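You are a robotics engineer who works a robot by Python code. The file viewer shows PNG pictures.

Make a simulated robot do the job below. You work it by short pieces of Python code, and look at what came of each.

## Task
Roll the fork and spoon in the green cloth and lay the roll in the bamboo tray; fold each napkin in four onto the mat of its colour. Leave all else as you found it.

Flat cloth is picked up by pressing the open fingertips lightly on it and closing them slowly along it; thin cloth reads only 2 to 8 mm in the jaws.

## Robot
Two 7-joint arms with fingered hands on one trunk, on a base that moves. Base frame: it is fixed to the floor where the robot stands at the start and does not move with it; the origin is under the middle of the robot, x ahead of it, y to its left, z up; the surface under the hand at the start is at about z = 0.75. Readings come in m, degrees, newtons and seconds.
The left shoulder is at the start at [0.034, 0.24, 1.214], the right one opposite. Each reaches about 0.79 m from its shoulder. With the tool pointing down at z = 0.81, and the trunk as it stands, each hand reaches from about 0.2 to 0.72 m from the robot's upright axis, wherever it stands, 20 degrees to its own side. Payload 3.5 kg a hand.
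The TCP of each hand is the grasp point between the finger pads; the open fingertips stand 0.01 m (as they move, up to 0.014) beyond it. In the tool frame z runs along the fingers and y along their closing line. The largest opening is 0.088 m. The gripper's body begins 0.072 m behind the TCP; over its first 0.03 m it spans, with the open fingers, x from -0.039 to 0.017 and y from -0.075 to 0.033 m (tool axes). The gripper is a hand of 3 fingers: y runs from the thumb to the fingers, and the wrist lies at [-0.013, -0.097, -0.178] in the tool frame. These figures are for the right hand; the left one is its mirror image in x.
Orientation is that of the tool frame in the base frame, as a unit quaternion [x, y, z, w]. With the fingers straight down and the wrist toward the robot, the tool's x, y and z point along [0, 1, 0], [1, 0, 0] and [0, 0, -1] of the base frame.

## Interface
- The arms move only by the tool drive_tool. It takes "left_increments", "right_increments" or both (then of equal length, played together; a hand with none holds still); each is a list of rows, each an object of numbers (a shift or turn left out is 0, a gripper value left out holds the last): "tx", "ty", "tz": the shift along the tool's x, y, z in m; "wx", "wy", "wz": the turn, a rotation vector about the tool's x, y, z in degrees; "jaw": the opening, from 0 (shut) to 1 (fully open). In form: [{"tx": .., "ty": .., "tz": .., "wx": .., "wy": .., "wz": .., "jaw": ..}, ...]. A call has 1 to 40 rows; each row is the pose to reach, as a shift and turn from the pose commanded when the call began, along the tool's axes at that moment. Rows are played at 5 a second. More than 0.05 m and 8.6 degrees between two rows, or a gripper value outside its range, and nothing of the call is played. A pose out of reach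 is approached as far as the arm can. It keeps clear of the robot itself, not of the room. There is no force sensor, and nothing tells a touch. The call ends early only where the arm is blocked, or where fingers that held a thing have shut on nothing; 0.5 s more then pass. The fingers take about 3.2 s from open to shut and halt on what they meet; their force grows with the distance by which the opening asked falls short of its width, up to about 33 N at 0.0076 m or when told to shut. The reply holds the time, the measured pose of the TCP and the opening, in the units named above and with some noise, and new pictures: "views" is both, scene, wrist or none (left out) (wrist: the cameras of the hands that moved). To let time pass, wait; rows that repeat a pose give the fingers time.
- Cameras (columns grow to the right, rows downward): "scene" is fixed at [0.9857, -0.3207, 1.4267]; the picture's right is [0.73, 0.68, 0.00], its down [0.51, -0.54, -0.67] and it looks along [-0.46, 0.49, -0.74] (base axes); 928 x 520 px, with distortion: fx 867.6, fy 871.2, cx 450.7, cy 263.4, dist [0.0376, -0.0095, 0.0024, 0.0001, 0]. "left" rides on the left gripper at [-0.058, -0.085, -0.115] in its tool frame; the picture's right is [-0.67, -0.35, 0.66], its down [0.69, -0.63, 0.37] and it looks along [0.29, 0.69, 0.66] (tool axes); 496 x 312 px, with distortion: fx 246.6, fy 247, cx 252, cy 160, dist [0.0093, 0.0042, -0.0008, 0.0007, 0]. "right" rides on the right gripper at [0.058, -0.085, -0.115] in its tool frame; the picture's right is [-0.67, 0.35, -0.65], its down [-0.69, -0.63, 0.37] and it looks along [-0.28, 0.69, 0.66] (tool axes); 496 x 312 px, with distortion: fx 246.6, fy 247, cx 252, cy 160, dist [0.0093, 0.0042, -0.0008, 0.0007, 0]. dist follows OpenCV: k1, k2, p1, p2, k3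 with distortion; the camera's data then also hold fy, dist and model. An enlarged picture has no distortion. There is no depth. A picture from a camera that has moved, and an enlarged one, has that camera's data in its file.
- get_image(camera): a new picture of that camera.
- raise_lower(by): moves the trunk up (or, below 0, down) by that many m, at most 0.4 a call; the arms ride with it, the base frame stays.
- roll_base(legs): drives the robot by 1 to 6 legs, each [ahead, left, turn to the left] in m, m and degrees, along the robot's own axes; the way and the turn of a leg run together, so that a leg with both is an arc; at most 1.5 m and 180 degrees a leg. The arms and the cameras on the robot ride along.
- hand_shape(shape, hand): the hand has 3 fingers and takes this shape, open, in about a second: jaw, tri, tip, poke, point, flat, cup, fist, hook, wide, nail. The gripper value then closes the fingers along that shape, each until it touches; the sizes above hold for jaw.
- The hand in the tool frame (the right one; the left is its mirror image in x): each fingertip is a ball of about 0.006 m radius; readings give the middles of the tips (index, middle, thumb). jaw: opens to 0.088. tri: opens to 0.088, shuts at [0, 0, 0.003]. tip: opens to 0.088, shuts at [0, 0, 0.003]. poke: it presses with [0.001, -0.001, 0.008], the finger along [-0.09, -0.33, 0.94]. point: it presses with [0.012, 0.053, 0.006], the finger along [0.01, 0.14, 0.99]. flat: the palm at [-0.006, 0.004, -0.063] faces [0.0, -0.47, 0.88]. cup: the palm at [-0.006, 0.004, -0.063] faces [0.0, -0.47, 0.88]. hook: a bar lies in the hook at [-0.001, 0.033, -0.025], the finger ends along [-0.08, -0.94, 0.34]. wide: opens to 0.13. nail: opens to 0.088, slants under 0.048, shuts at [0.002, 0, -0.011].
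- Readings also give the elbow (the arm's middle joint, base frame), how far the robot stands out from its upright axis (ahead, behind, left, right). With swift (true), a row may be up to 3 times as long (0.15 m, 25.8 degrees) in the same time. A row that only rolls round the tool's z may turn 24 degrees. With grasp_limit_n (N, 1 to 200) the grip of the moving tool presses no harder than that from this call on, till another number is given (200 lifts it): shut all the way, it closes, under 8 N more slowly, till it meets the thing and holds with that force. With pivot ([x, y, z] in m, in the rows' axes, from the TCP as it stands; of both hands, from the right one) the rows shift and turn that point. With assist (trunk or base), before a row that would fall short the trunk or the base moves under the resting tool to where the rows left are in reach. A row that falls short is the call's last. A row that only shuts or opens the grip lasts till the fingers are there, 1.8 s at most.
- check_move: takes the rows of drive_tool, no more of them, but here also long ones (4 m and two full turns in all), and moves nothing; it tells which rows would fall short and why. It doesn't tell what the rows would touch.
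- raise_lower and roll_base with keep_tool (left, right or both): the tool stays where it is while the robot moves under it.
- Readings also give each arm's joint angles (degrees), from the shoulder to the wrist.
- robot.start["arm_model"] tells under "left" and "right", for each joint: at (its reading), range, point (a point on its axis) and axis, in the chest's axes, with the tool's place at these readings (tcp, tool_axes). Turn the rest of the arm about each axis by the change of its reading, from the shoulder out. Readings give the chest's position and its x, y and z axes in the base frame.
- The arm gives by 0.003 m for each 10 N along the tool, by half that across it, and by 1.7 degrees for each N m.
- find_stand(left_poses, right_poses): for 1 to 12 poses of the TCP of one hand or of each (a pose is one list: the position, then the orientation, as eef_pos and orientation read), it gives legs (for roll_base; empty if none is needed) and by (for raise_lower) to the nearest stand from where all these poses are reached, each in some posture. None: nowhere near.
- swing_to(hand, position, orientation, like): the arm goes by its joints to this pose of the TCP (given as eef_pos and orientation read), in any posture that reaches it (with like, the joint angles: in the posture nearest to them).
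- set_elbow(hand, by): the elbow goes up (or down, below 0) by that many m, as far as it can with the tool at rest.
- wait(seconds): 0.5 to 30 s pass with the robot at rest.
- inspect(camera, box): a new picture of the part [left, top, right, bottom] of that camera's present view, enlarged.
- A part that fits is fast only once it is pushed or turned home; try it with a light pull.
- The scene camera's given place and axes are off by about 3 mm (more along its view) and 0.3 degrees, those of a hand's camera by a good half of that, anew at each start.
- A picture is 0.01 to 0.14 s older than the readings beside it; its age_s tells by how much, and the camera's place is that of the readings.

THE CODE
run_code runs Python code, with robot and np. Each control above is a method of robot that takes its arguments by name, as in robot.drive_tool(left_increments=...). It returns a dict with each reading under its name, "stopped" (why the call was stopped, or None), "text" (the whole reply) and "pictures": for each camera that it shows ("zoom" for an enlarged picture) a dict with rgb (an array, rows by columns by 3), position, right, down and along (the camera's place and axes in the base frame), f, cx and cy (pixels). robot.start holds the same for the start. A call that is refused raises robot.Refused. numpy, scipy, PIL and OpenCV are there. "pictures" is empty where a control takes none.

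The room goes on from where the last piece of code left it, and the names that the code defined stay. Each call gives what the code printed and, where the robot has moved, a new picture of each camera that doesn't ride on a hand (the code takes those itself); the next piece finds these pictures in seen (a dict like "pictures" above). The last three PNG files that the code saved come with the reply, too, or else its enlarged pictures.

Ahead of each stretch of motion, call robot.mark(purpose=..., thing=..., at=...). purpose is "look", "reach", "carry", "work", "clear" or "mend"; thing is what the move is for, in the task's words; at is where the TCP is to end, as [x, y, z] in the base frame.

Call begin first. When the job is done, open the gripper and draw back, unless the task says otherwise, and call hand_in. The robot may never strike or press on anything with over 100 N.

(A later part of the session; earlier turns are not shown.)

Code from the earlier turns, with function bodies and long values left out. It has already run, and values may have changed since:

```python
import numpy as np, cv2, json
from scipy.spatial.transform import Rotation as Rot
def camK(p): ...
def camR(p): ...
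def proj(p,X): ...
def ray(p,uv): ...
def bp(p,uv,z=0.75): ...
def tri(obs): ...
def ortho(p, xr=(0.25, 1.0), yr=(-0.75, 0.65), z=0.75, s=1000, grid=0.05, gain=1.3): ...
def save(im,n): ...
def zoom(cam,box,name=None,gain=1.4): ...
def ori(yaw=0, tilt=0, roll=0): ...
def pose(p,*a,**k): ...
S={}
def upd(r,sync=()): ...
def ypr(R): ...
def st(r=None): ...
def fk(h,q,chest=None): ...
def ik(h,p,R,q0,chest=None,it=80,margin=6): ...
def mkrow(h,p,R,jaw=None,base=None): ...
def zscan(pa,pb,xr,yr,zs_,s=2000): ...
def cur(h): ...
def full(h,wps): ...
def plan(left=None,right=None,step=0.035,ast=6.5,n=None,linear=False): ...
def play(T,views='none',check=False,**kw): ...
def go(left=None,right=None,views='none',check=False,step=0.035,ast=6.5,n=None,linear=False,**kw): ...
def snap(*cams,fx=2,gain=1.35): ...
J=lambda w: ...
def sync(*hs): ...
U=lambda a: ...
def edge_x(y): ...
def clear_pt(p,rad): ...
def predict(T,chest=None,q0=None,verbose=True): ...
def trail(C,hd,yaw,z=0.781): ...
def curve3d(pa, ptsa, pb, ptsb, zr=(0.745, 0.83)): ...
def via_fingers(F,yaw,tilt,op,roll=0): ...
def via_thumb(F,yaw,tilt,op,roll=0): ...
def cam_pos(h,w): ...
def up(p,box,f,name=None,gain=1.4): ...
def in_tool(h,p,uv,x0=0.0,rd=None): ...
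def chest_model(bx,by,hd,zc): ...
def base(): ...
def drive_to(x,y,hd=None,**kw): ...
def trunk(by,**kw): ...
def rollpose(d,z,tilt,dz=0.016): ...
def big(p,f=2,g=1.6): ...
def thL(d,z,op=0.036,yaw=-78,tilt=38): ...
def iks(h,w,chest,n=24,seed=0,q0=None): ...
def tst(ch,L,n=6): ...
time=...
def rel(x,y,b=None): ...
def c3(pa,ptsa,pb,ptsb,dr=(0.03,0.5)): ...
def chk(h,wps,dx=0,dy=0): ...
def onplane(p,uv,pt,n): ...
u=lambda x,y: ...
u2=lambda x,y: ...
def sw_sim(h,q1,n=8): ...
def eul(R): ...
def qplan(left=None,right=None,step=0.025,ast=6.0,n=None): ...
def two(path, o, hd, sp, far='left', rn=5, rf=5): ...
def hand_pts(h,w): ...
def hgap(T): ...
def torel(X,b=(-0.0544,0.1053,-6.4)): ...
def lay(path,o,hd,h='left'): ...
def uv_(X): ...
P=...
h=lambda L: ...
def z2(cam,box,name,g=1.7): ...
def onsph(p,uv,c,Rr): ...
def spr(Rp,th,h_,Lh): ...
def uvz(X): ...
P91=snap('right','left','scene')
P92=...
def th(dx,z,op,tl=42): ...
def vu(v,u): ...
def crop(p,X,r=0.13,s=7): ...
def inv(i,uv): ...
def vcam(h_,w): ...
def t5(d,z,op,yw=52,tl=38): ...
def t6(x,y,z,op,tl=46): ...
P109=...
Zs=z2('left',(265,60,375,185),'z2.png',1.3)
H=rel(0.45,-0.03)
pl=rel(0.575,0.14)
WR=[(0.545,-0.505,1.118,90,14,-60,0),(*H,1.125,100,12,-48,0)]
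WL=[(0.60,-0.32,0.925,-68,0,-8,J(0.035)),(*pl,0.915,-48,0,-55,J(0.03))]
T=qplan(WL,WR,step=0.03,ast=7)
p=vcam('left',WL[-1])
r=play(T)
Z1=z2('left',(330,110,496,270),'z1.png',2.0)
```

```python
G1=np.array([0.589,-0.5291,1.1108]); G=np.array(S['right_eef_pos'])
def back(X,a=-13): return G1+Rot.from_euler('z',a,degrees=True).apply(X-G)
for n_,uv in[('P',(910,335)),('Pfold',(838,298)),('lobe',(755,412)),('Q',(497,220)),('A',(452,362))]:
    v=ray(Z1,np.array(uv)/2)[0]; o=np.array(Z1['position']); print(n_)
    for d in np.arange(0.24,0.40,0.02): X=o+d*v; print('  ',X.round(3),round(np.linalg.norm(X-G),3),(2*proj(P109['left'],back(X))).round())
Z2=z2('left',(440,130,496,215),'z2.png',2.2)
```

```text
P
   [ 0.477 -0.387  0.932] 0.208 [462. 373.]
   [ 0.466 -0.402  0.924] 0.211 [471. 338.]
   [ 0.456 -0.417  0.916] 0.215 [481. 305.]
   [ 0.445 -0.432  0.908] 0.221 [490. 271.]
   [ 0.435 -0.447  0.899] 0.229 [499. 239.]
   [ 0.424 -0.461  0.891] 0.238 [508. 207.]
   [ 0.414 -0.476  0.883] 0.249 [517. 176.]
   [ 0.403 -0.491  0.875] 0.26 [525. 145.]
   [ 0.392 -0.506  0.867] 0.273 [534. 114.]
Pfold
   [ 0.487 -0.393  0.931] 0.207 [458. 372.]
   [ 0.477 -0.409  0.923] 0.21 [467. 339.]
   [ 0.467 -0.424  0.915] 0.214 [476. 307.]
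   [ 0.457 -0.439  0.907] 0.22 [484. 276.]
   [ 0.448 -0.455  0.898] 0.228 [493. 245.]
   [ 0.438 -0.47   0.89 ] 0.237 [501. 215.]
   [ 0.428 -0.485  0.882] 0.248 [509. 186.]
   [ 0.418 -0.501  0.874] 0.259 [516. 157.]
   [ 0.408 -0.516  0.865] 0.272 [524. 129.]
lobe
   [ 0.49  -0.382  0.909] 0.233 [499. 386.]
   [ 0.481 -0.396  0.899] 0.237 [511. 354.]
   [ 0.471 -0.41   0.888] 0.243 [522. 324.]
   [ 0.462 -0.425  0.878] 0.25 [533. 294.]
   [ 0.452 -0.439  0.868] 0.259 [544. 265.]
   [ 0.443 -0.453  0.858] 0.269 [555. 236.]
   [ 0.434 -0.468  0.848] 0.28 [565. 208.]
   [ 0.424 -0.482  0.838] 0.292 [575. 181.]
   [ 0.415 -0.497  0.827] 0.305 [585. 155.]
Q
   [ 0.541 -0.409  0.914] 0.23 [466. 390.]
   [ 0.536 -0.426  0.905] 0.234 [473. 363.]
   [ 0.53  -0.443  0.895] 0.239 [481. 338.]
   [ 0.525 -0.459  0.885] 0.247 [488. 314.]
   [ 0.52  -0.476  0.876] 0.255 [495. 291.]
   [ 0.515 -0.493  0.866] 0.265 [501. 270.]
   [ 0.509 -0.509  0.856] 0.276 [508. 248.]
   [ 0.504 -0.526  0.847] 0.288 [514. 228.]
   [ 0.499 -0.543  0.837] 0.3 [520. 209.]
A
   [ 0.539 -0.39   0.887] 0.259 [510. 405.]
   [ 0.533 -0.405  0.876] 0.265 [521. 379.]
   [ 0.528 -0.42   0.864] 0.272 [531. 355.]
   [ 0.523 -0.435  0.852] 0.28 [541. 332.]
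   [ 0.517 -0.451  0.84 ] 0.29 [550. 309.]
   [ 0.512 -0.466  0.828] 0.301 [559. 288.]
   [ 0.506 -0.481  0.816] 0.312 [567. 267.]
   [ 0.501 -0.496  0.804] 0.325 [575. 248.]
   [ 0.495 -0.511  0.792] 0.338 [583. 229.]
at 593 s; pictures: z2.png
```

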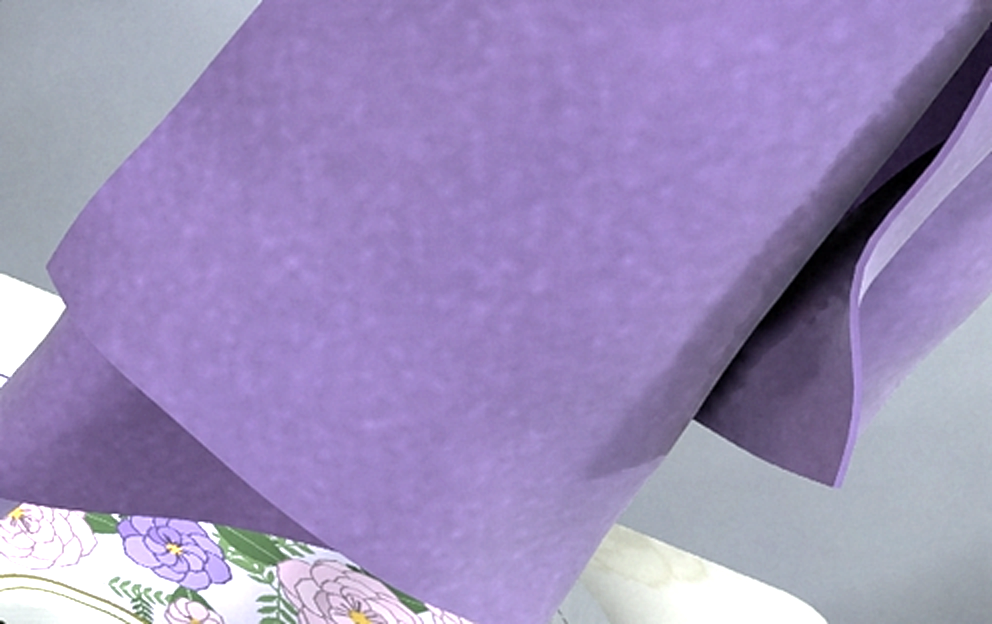

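```python
WL=[(0.53,-0.295,0.945,-100,0,8,J(0.03)),(0.43,-0.342,0.945,-143,0,62,J(0.028))]
T=qplan(left=WL,step=0.03,ast=7); r=play(T,check=True); predict(T)
TT={'left':T['left'],'right':np.tile(cur('right'),(len(T['left']),1))}; print(hgap(TT).min())
r=play(qplan(left=WL+[(0.468,-0.424,0.93,-148,0,68,J(0.025))],step=0.03,ast=7),check=True)
p=vcam('left',WL[-1]); print(p['position'].round(3))
for X in[(0.462,-0.408,0.921),(0.45,-0.425,0.912),(0.465,-0.43,0.98),(0.47,-0.41,0.888)]: print((2*proj(p,np.array(X))).round())
```

```text
every row is in reach | rows 22
left min clear 0.124 row 21 elb [0.25  0.038 0.92 ] ikerr 0.0003 elbow angle 61..130 qend [ 22.  44. -14. 130. 115. -73. -90.] elb end [0.25  0.038 0.92 ]
0.164
every row is in reach | rows 26
[ 0.421 -0.188  0.948]
[604. 448.]
[602. 412.]
[488. 506.]
[678. 430.]
at 593 s; pictures: scene
```

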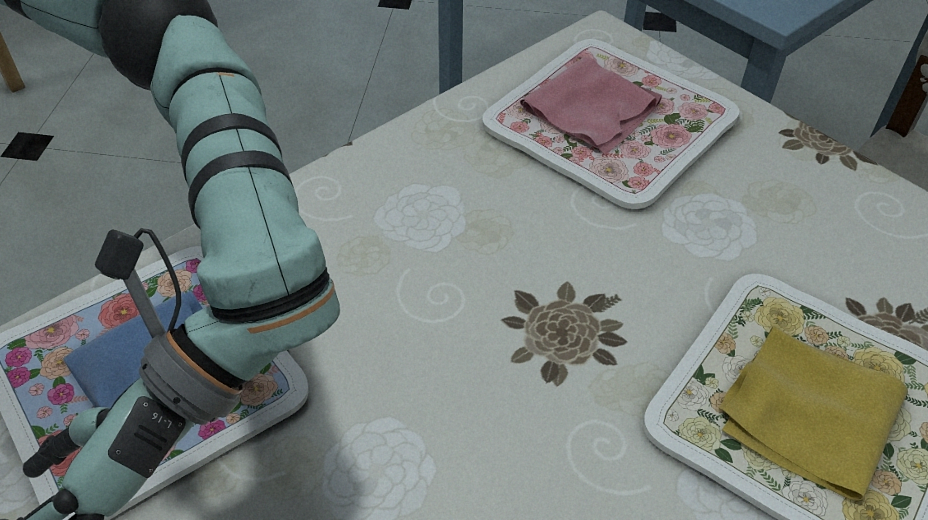

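```python
WL=[(0.53,-0.29,0.95,-100,0,8,J(0.03)),(0.425,-0.332,0.955,-143,0,62,J(0.028))]
T=qplan(left=WL,step=0.03,ast=7)
robot.mark(purpose='reach',thing='purple napkin',at=[0.465,-0.425,0.935])
r=play(T); st(r); time.sleep(0.5)
P111=snap('left')
Z3=z2('left',(235,160,385,280),'z3.png',2.0)
```

```text
left [ 0.4237 -0.3315  0.956 ] ytr [-144.    -0.7   62.6] w 0.0286 err mm [-1.3  0.5  1. ] elb [0.235, 0.022, 0.902] q [19.8, 39.1, -7.1, 131.6, 117.6, -83.1, -85.3]
right [ 0.4686 -0.4641  1.1258] ytr [100.   11.8 -47.6] w 0.0009 err mm [-0.7  0.9  0.8] elb [0.283, -0.827, 1.081] q [67.8, 52.8, -25.6, 123.5, 110.2, -70.5, -31.8]
t 597.5 base [0.0274, -0.375, -7.7] chest [0.0483, -0.3754, 1.1338] trunk [-0.211, 0.243]
at 597 s; pictures: scene, left.png, z3.png
```

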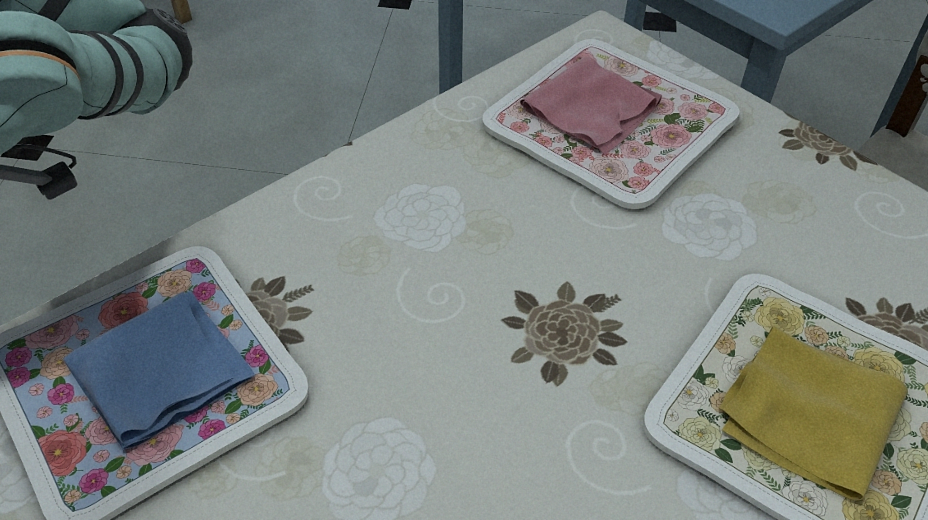

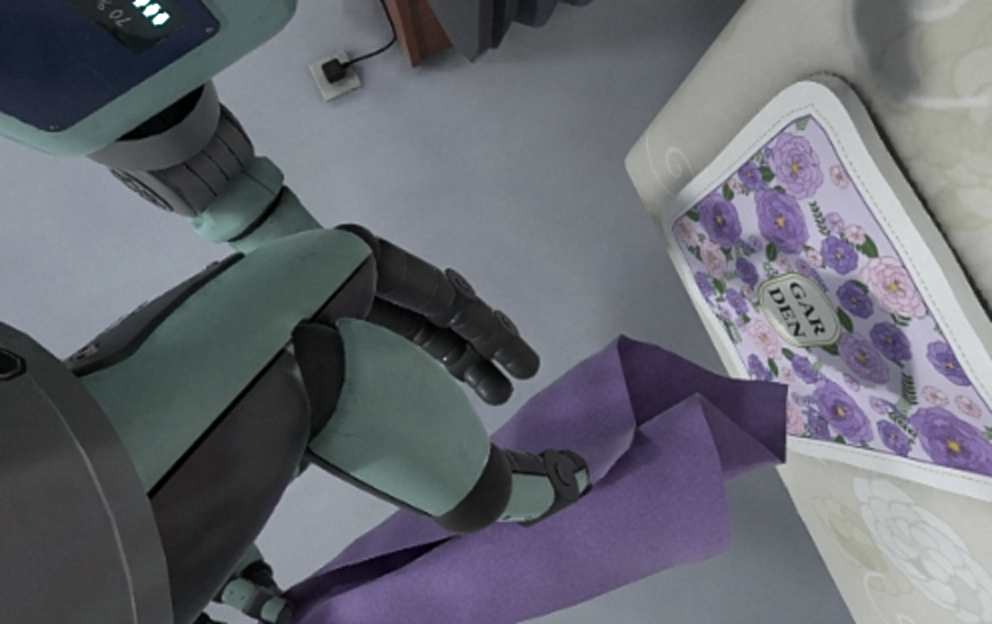

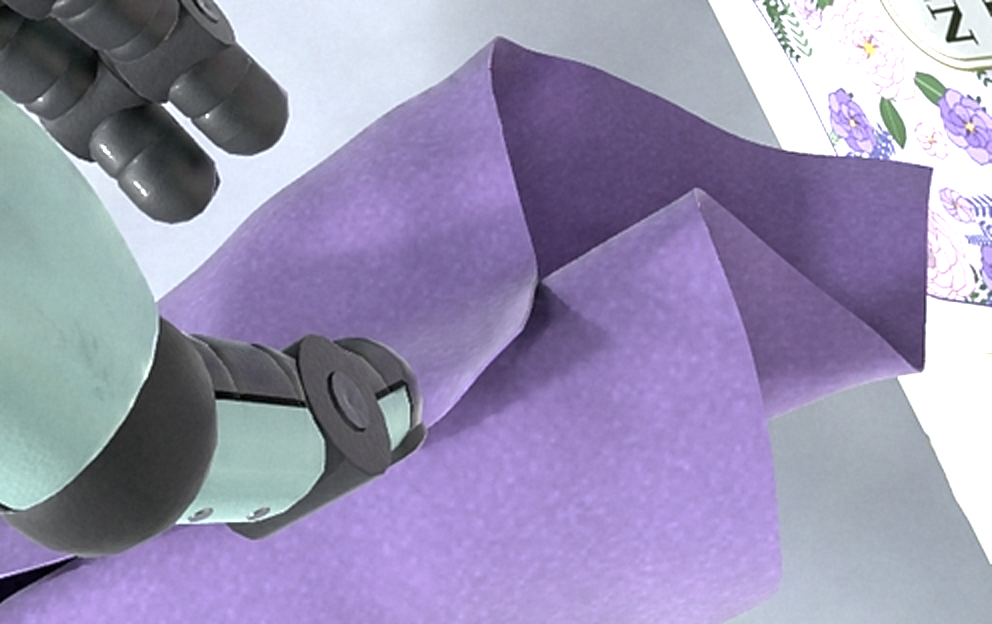

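```python
for uv in[(538,280),(533,305),(525,325),(500,355)]:
    X,e=tri([(Z2,(419,243.5)),(Z3,np.array(uv)/2)]); print(uv,X.round(4),np.round(e,1),round(np.linalg.norm(X-G),3))
poly=h([(495,40),(498,100),(515,190),(538,275),(533,305),(525,325),(470,390),(425,432),(300,490),(75,557),(0,575)])
print('up edge'); c3(Z2,h([(838,487),(855,430),(855,360),(855,285),(875,238),(940,150),(990,70)]),Z3,poly[3:],dr=(0.22,0.36))
print('low edge'); c3(Z2,h([(800,472),(750,448),(697,418)]),Z3,poly[:6],dr=(0.22,0.38))
print('lobe tip',tri([(Z1,(377.5,206)),(Z3,(349,95))]))
print('lobe sil'); c3(Z2,h([(610,530),(690,425),(780,300),(880,170)]),Z3,h([(698,190),(620,235),(540,282),(470,390),(400,450),(75,560)]),dr=(0.22,0.38))
print('A',tri([(Z1,(226,181)),(Z3,(466,84))]),tri([(Z1,(217,168)),(Z3,(461,186))]))
Z4=z2('left',(285,195,335,245),'z1.png',2.0)
```

```text
(538, 280) [ 0.4572 -0.4153  0.914 ] [12.6  6.8] 0.217
(533, 305) [ 0.4602 -0.411   0.9171] [9.3 5. ] 0.215
(525, 325) [ 0.4623 -0.4079  0.9197] [4.7 2.5] 0.213
(500, 355) [ 0.4649 -0.4034  0.9245] [8.4 4.4] 0.21
up edge
[419. 244.] [ 0.4632 -0.4063  0.9214] 0.1
[428. 215.] [ 0.466  -0.4066  0.9282] 0.2
[428. 180.] [ 0.469  -0.4097  0.9342] 0.3
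[428. 142.] [ 0.4715 -0.4141  0.9401] 0.4
[438. 119.] [ 0.4725 -0.4155  0.945 ] 0.5
[470.  75.] [ 0.4726 -0.4176  0.9549] 0.1
[495.  35.] [ 0.473  -0.42    0.9631] 0.4
low edge
[400. 236.] [ 0.4358 -0.4513  0.8969] 0.0
[375. 224.] [ 0.4637 -0.4194  0.9154] 0.0
[348. 209.] [ 0.4634 -0.43    0.9111] 0.0
lobe tip (array([ 0.4591, -0.4292,  0.874 ]), [2.050459706298055, 2.5824675938149806])
lobe sil
[305. 265.] [ 0.4608 -0.4309  0.8918] 0.4
[345. 212.] [ 0.462  -0.4323  0.9087] 0.3
[390. 150.] [ 0.4713 -0.4213  0.9326] 0.4
[440.  85.] [ 0.4741 -0.4199  0.9503] 0.3
A (array([ 0.4954, -0.5115,  0.7902]), [1.6681511636921713, 2.7226078826678495]) (array([ 0.5211, -0.4633,  0.8373]), [0.6886760083552703, 1.1097409064890085])
at 597 s; pictures: z1.png
```

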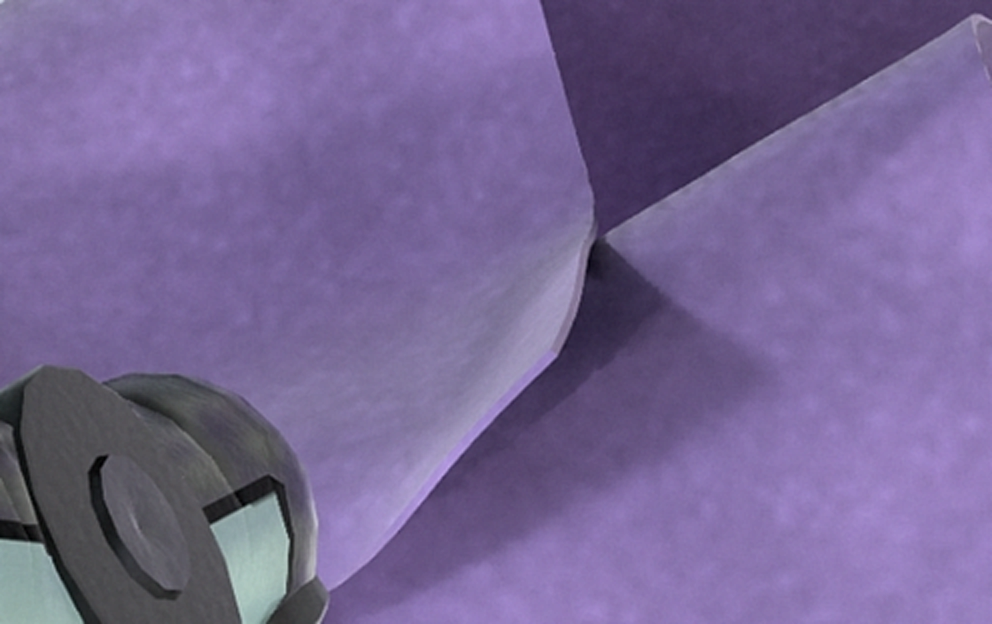

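```python
tg=np.array([0.4665,-0.419,0.927]); zt=ori(-151,0,68).apply([0,0,1])
WL=[(*(tg-0.035*zt),-151,0,68,J(0.026)),(*tg,-151,0,68,J(0.024))]
T=plan(left=WL,step=[0.02,0.009]); r=play(T,check=True); predict(T)
if 'every row is in reach' in r['text']:
    r=play(T); st(r)
    P112=snap('left')
    Z5=z2('left',(215,150,365,270),'z3.png',2.0)
```

```text
every row is in reach | rows 8
left min clear 0.073 row 7 elb [ 0.279 -0.061  0.881] ikerr 0.0003 elbow angle 112..127 qend [  30.   25.  -17.  112.  115.  -85. -100.] elb end [ 0.279 -0.061  0.881]
left [ 0.4648 -0.4189  0.9284] ytr [-151.6   -0.5   68.2] w 0.024 err mm [-1.7  0.1  1.4] elb [0.277, -0.059, 0.881] q [30.1, 25.2, -16.7, 113.0, 114.9, -84.7, -99.6]
right [ 0.4688 -0.4646  1.1257] ytr [100.   11.8 -47.6] w 0.0009 err mm [-0.5  0.4  0.7] elb [0.283, -0.827, 1.081] q [67.9, 52.8, -25.6, 123.6, 110.2, -70.5, -31.6]
t 599.3 base [0.0274, -0.375, -7.7] chest [0.049, -0.376, 1.1334] trunk [-0.211, 0.243]
at 599 s; pictures: scene, left.png, z3.png
```

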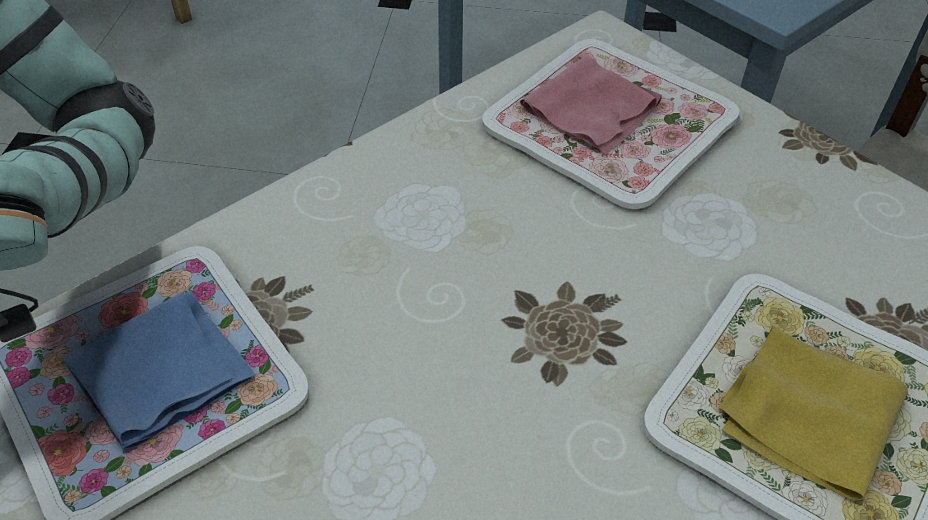

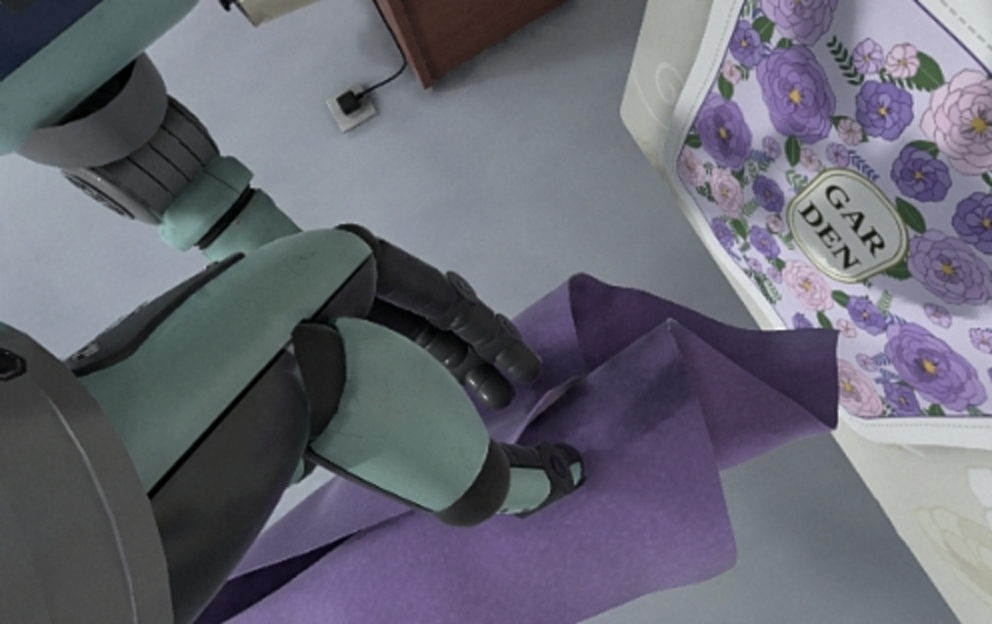

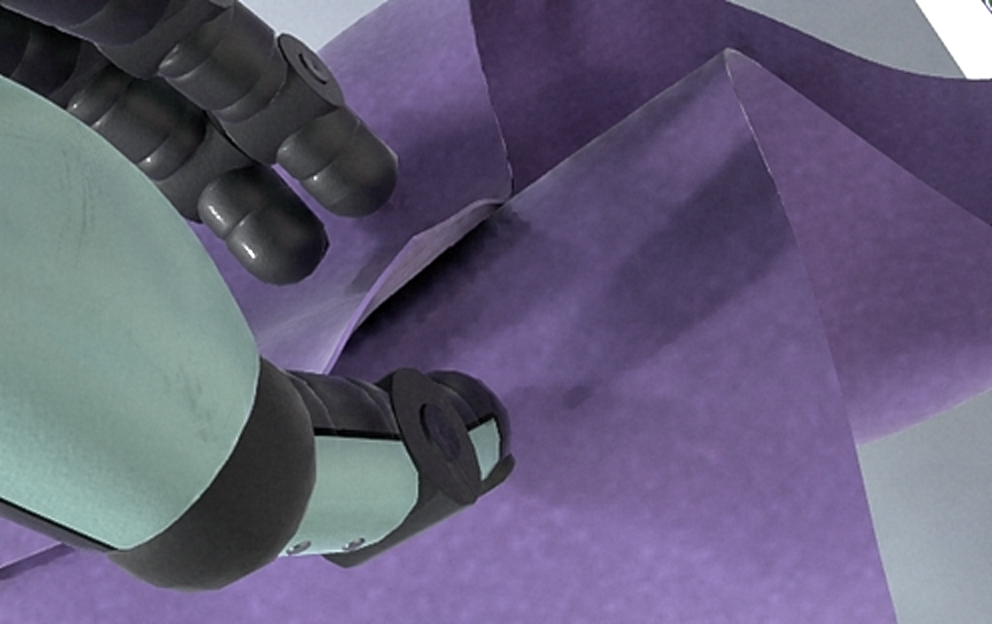

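```python
R=ori(*cur('left')[3:6]); p=np.array(S['left_eef_pos'])
X,e=tri([(Z2,(419,243.5)),(Z4,(279,177)),(Z5,(207.5,118))]); print(X.round(4),np.round(e,1),(1000*R.inv().apply(X-p)).round(1))
print('brown corner',tri([(P111['left'],(207.5,33.5)),(P112['left'],(214.5,43.5))]),'socket',tri([(P111['left'],(167,36)),(P112['left'],(174.5,51))]))
r=go(left=[(*(tg+0.003*zt+[0.001,0,0]),-151,0,68,J(0.02))])
r=go(left=[(*(tg+0.003*zt+[0.001,0,0]),-151,0,68,0)],grasp_limit_n=12); st(r)
Z6=z2('left',(215,150,365,270),'z3.png',2.0)
Z7=z2('left',(90,0,330,80),'z1.png',1.6)
```

```text
[ 0.463  -0.4077  0.9198] [7.3 1.  4.8] [-12.   -3.9  -6.7]
brown corner (array([-0.2765, -1.1392,  0.8291]), [0.7582472019529766, 0.7715310774947075]) socket (array([-0.3154, -1.1044,  0.9874]), [0.4661680192897411, 0.4635705830015323])
left [ 0.4671 -0.4209  0.9272] ytr [-151.6   -0.5   68.2] w 0.0 err mm [-1.7  0.5  1.3] elb [0.279, -0.062, 0.881] q [30.5, 24.9, -16.9, 112.3, 114.7, -84.7, -99.9]
right [ 0.4687 -0.4644  1.1256] ytr [100.   11.8 -47.6] w 0.0009 err mm [-0.6  0.6  0.6] elb [0.283, -0.827, 1.081] q [67.9, 52.8, -25.6, 123.6, 110.2, -70.5, -31.6]
t 602.4 base [0.0274, -0.375, -7.7] chest [0.0489, -0.3758, 1.1334] trunk [-0.211, 0.243]
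at 603 s; pictures: scene, z3.png, z1.png
```

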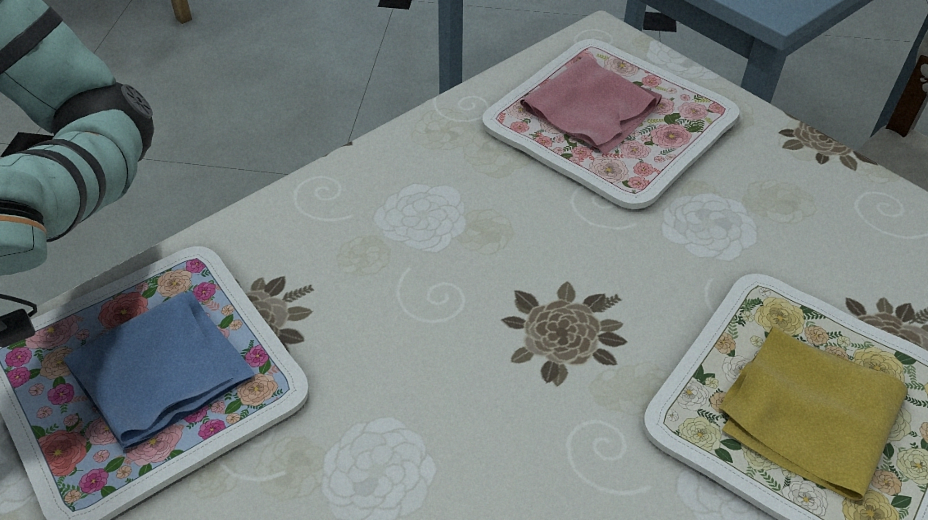

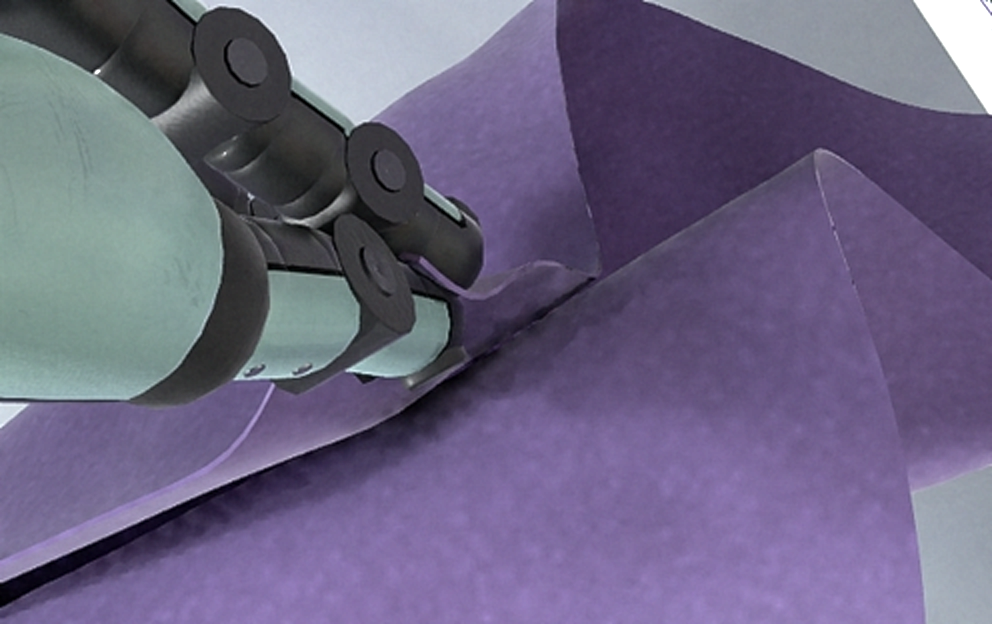

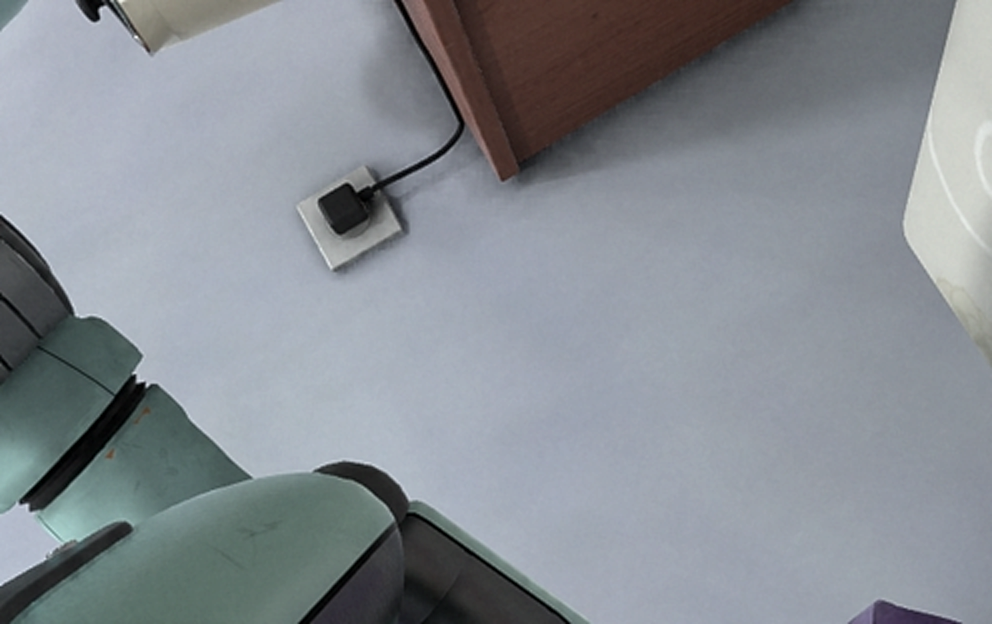

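```python
seenp=set(); hits=[]
for k in range(0,113):
    D=globals().get('P%d'%k)
    if not D: continue
    for c in('left','right'):
        p=D.get(c)
        if p is None or id(p) in seenp: continue
        seenp.add(id(p)); n_=0
        for X in[(-0.24,-0.68,0.8),(-0.24,-0.68,0.4),(-0.24,-0.68,0.05),(-0.26,-0.85,0.8),(-0.26,-0.85,0.3),(-0.6,-0.65,0.6)]:
            uv=proj(p,np.array(X)); 
            if np.all(np.isfinite(uv)) and 0<uv[0]<496 and 0<uv[1]<312 and (np.array(X)-p['position'])@np.array(p['along'])>0: n_+=1
        if n_: hits.append((n_,k,c))
print(sorted(hits,reverse=True))
print({k:S[k] for k in S if 'stands' in k})
```

```text
[(4, 88, 'left'), (1, 65, 'left'), (1, 64, 'left'), (1, 63, 'left'), (1, 62, 'left')]
{'stands out': [0.48, 0.26, 0.41, 0.49]}
at 603 s; pictures: none, as the robot has not moved
```

```python
ims=[]
for k in(62,63,65,88,111,112):
    p=globals()['P%d'%k]['left']; im=np.clip(p['rgb']*1.4,0,255).astype(np.uint8).copy()
    for X in[(-0.24,-0.68,0.8),(-0.24,-0.68,0.4),(-0.24,-0.68,0.05),(-0.26,-0.85,0.8),(-0.26,-0.85,0.3),(-0.6,-0.65,0.6),(-0.27,-1.0,0.83)]:
        uv=proj(p,np.array(X))
        if np.all(np.isfinite(uv)) and abs(uv).max()<2000: cv2.circle(im,tuple(int(a) for a in uv),4,(255,255,0),-1)
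    ims.append(im)
save(np.vstack([np.hstack(ims[:3]),np.hstack(ims[3:])]),'cmp.png')
for k,uvs in[(111,[(415,68),(385,0),(452,48),(472,62),(560,15),(590,3)]),(112,[(430,88),(378,0),(565,3)])]:
    p=globals()['P%d'%k]['left']
    for uv in uvs: print(k,uv,onplane(p,np.array(uv)/2,np.array([-0.28,-1.13,0.83]),np.r_[U(-6),0]).round(2))
```

```text
111 (415, 68) [-0.28 -1.15  0.83]
111 (385, 0) [-0.26 -0.93  0.85]
111 (452, 48) [-0.28 -1.14  0.74]
111 (472, 62) [-0.29 -1.23  0.7 ]
111 (560, 15) [-0.29 -1.2   0.47]
111 (590, 3) [-0.29 -1.21  0.39]
112 (430, 88) [-0.28 -1.15  0.82]
112 (378, 0) [-0.25 -0.89  0.85]
112 (565, 3) [-0.28 -1.14  0.49]
at 603 s; pictures: cmp.png
```

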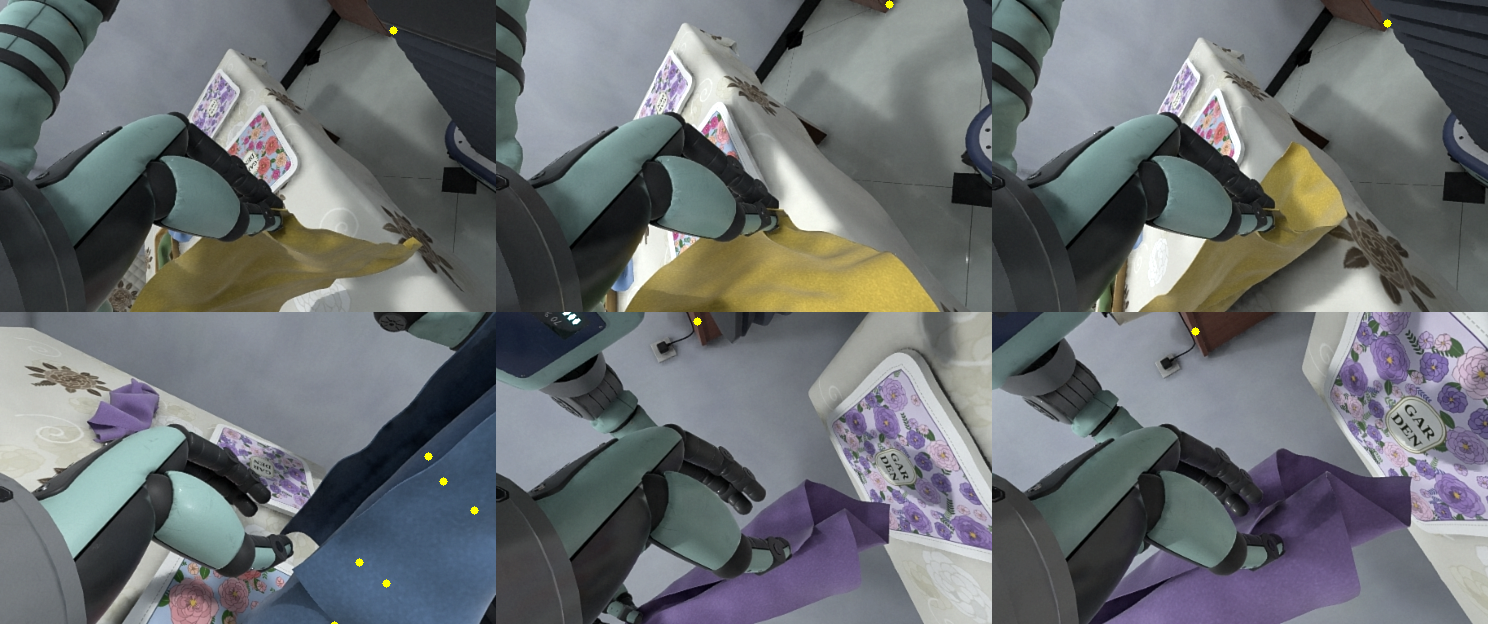

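```python
ims=[]
for k in(62,63,64,65):
    p=globals()['P%d'%k]['left']; ims.append(np.clip(cv2.resize(p['rgb'][0:70,290:440],None,fx=5,fy=5,interpolation=cv2.INTER_CUBIC)*1.9,0,255).astype(np.uint8))
save(np.vstack([np.hstack(ims[:2]),np.hstack(ims[2:])]),'cmp.png')
save(np.hstack([ortho(globals()['P%d'%k]['left'],(-0.7,0.3),(-1.4,-0.3),0.0,600,0.1,gain=1.9) for k in(63,65)]),'o1.png')
```

```text
at 603 s; pictures: cmp.png, o1.png
```

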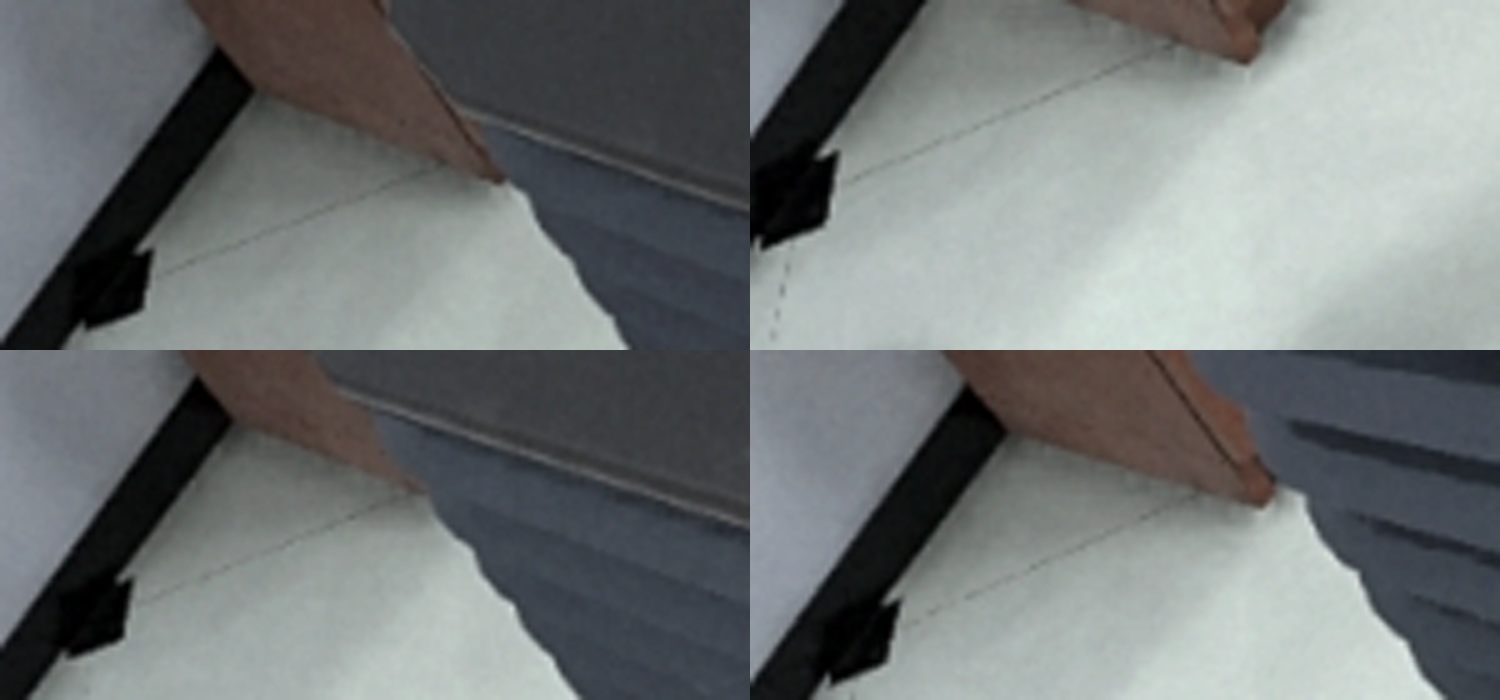

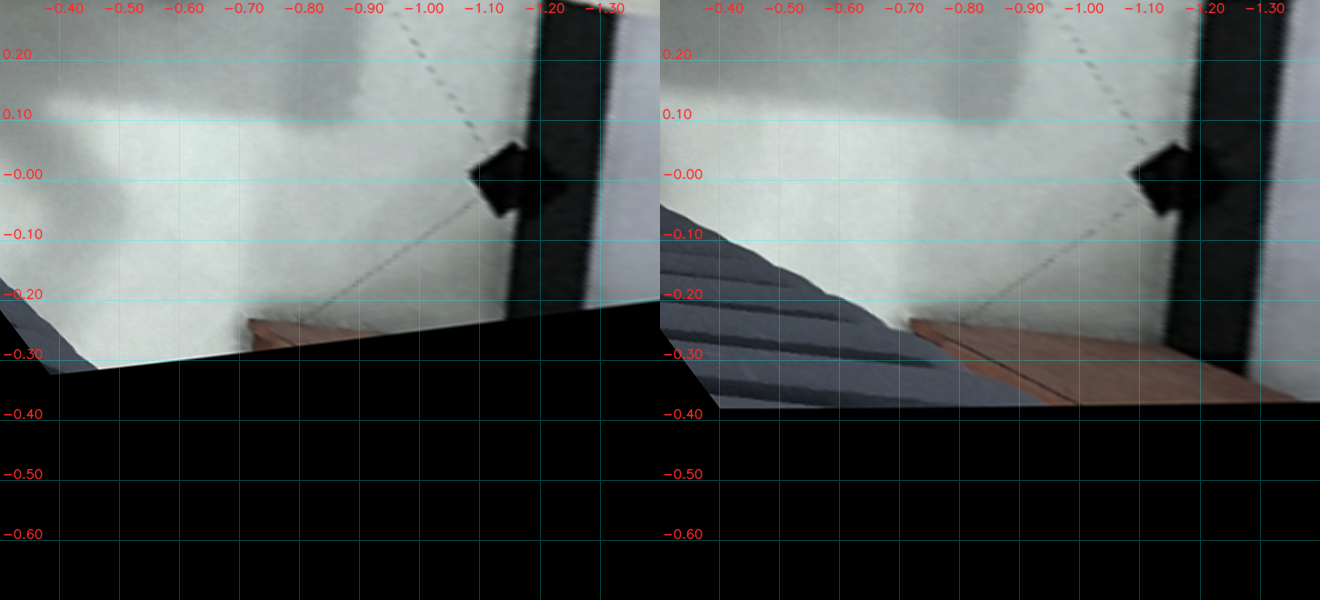

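```python
b0=(-0.0713,-0.0808,-7.9)
def relb(X,b): d=np.array(X[:2])-b[:2]; return np.round([d@U(b[2]),d@U(b[2]+90)],3)
for z in(0.1,0.15,0.2,0.25):
    print(z,[relb(bp(P92['right'],np.array(uv)/2,z),b0) for uv in[(243,85),(280,130),(296,180),(280,235),(180,310),(100,365),(0,368),(305,205),(100,378)]])
print([relb(bp(P92['right'],np.array(uv)/2,0.03),b0) for uv in[(305,205),(100,378)]])
print(tri([(P92['right'],(153,101)),(P91['right'],(64,185))]))
```

```text
0.1 [array([0.04 , 0.233]), array([0.115, 0.227]), array([0.182, 0.191]), array([0.226, 0.115]), array([ 0.217, -0.055]), array([ 0.206, -0.168]), array([ 0.139, -0.235]), array([0.216, 0.174]), array([ 0.218, -0.18 ])]
0.15 [array([0.056, 0.219]), array([0.127, 0.214]), array([0.189, 0.18 ]), array([0.231, 0.108]), array([ 0.222, -0.051]), array([ 0.212, -0.158]), array([ 0.149, -0.221]), array([0.222, 0.164]), array([ 0.224, -0.169])]
0.2 [array([0.072, 0.205]), array([0.138, 0.2  ]), array([0.197, 0.169]), array([0.236, 0.102]), array([ 0.228, -0.048]), array([ 0.218, -0.147]), array([ 0.159, -0.206]), array([0.227, 0.154]), array([ 0.229, -0.158])]
0.25 [array([0.089, 0.192]), array([0.15 , 0.187]), array([0.204, 0.157]), array([0.24 , 0.095]), array([ 0.233, -0.044]), array([ 0.224, -0.136]), array([ 0.169, -0.191]), array([0.233, 0.143]), array([ 0.234, -0.146])]
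[array([0.209, 0.189]), array([ 0.211, -0.196])]
(array([0.1655, 0.0792, 0.037 ]), [1.7666486758062891, 1.770283595225088])
at 603 s; pictures: none, as the robot has not moved
```

```python
hd=-4.0; N=np.array([0.39,-0.475])
def spl(Rp,th,h_,Lh): return np.array(Rp)-Lh*np.r_[np.sin(np.radians(th))*U(h_),np.cos(np.radians(th))]
R1=(0.505,-0.468,1.118); R2=(0.555,-0.478,1.085); R3=(*(N+0.195*U(hd)),1.04)
WR=[(*R1,95,9,-42,0),(*R2,90,4,-27,0),(*R3,hd+90,0,-8,0)]
WL=[(*spl(R1,30,-25,0.198),-127,0,48,0),(*spl(R2,60,-11,0.196),-107,0,22,0),(*N,1.04,hd-90,0,-3,0)]
T=qplan(WL,WR,step=0.028,ast=6.5); r=play(T,check=True); predict(T); print(hgap(T)); print(np.linalg.norm(T['left'][:,:3]-T['right'][:,:3],axis=1).round(3))
```

```text
every row is in reach | rows 16
left min clear 0.073 row 0 elb [ 0.276 -0.057  0.88 ] ikerr 0.0001 elbow angle 114..136 qend [  77.   28.  -38.  114.  116. -105.   40.] elb end [ 0.432 -0.14   1.059]
right min clear 0.266 row 0 elb [ 0.288 -0.826  1.082] ikerr 0.0001 elbow angle 77..122 qend [ 87.  41. -48.  77. 127. -92. -17.] elb end [ 0.349 -0.75   1.128]
[0.136 0.133 0.13  0.125 0.121 0.118 0.116 0.115 0.114 0.113 0.109 0.104
 0.099 0.096 0.091 0.085]
[0.201 0.2   0.199 0.198 0.198 0.198 0.198 0.198 0.198 0.197 0.196 0.194
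 0.192 0.192 0.192 0.195]
at 603 s; pictures: scene
```

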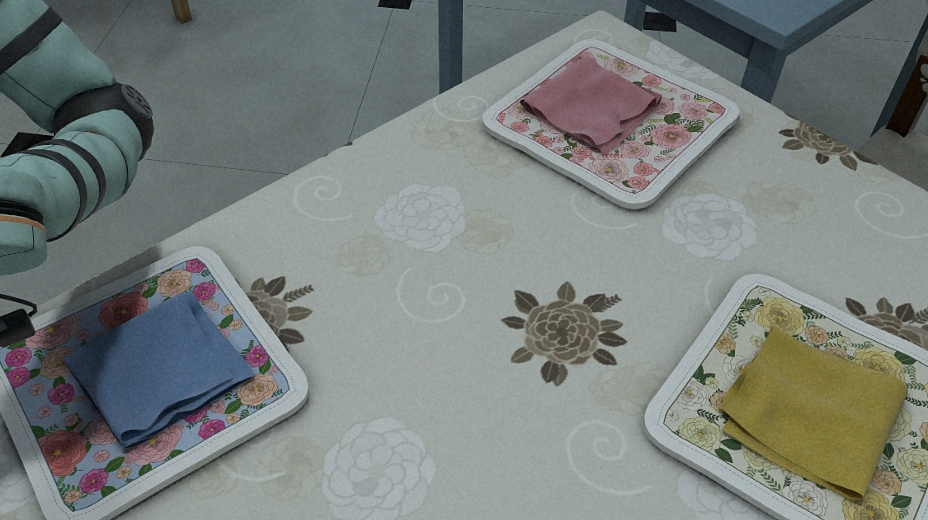

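```python
robot.mark(purpose='work',thing='purple napkin',at=[0.39,-0.475,1.04])
r=play(T); st(r); time.sleep(2.5)
P113=snap('right','left')
```

```text
left [ 0.3878 -0.4741  1.0401] ytr [-94.4   0.2  -2.6] w 0.0 err mm [-2.2  0.9  0.1] elb [0.429, -0.139, 1.061] q [76.5, 27.9, -37.9, 115.0, 115.4, -105.4, 40.4]
right [ 0.5841 -0.4886  1.0409] ytr [86.  -0.3 -8. ] w 0.0008 err mm [-0.4  0.   0.9] elb [0.345, -0.75, 1.132] q [86.8, 41.0, -48.6, 77.8, 127.1, -91.6, -16.4]
t 607.5 base [0.0274, -0.375, -7.7] chest [0.0496, -0.3761, 1.1343] trunk [-0.211, 0.243]
at 608 s; pictures: scene, right.png, left.png
```

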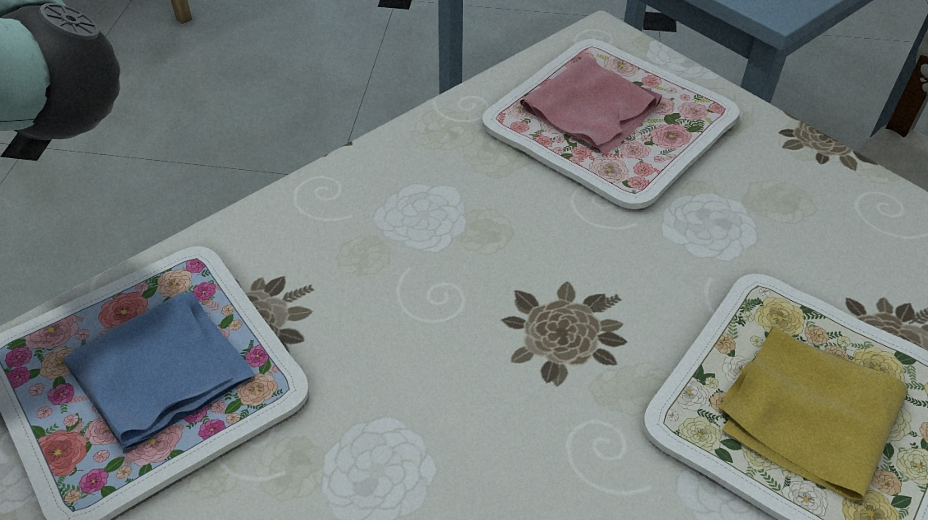

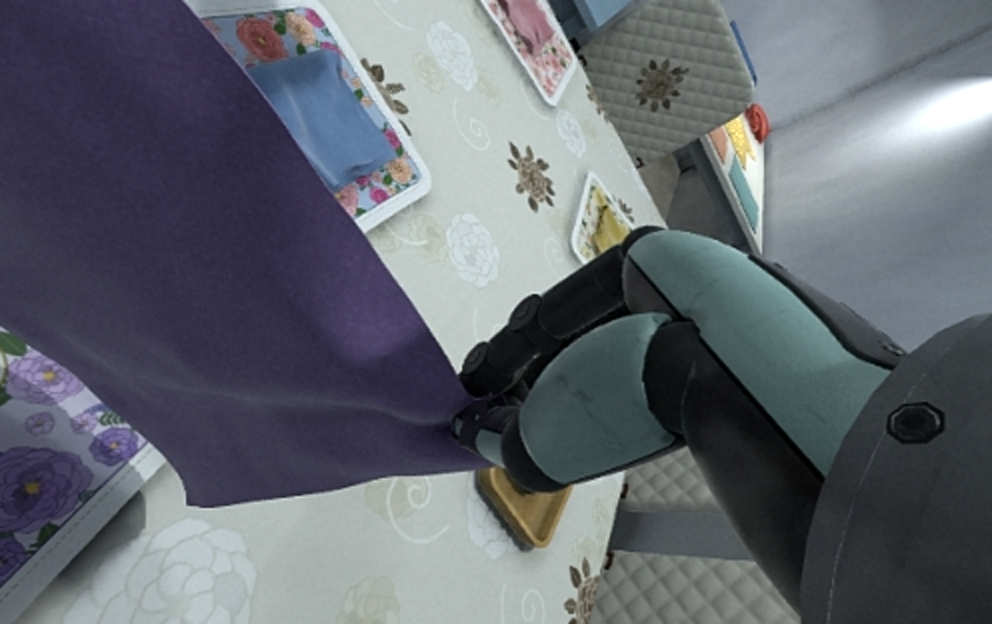

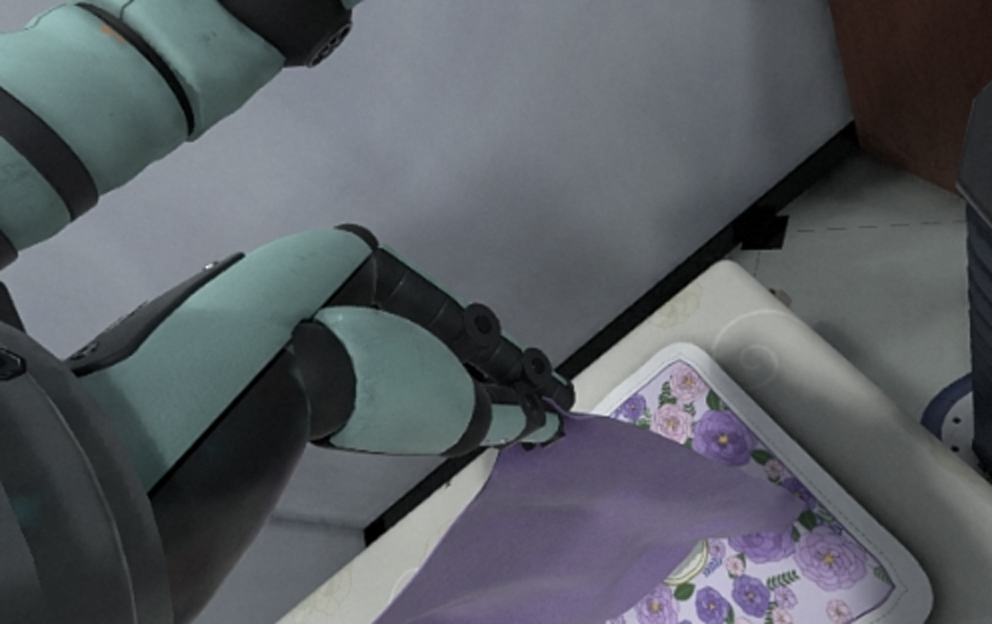

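```python
Lp=np.array(S['left_eef_pos']); Rp=np.array(S['right_eef_pos'])
def vz(X): d=np.array(X[:2])-Lp[:2]; return np.round([d@U(hd),d@U(hd+90),X[2]],3)
Z1=z2('left',(300,200,440,312),'z1.png',2.0)
Z2=z2('right',(0,150,130,270),'z2.png',2.2)
for z in(0.79,0.80,0.81,0.82): print('A',vz(bp(P['left'],(402.5,255),z)),'Q',vz(bp(P['right'],(94,252.5),z)))
for uv in[(700,540),(660,590),(625,620)]: print('bottom L',vz(bp(P['left'],np.array(uv)/2,0.805)))
for uv in[(183,475),(140,435),(80,380),(20,340)]: print('bottom R',vz(bp(P['right'],np.array(uv)/2,0.805)))
print('R',vz(Rp))
save(ortho(P['left'],(0.22,0.60),(-0.72,-0.36),0.759,1800,0.02,gain=1.6),'o1.png')
```

```text
A [-0.026  0.011  0.79 ] Q [ 0.208 -0.017  0.79 ]
A [-0.026  0.013  0.8  ] Q [ 0.205 -0.019  0.8  ]
A [-0.027  0.015  0.81 ] Q [ 0.203 -0.021  0.81 ]
A [-0.028  0.017  0.82 ] Q [ 0.201 -0.023  0.82 ]
bottom L [ 0.036 -0.005  0.805]
bottom L [0.077 0.006 0.805]
bottom L [0.11  0.009 0.805]
bottom R [ 0.19  -0.009  0.805]
bottom R [ 0.158 -0.006  0.805]
bottom R [ 0.116 -0.002  0.805]
bottom R [ 0.085 -0.004  0.805]
R [ 0.197 -0.001  1.041]
at 608 s; pictures: z1.png, z2.png, o1.png
```

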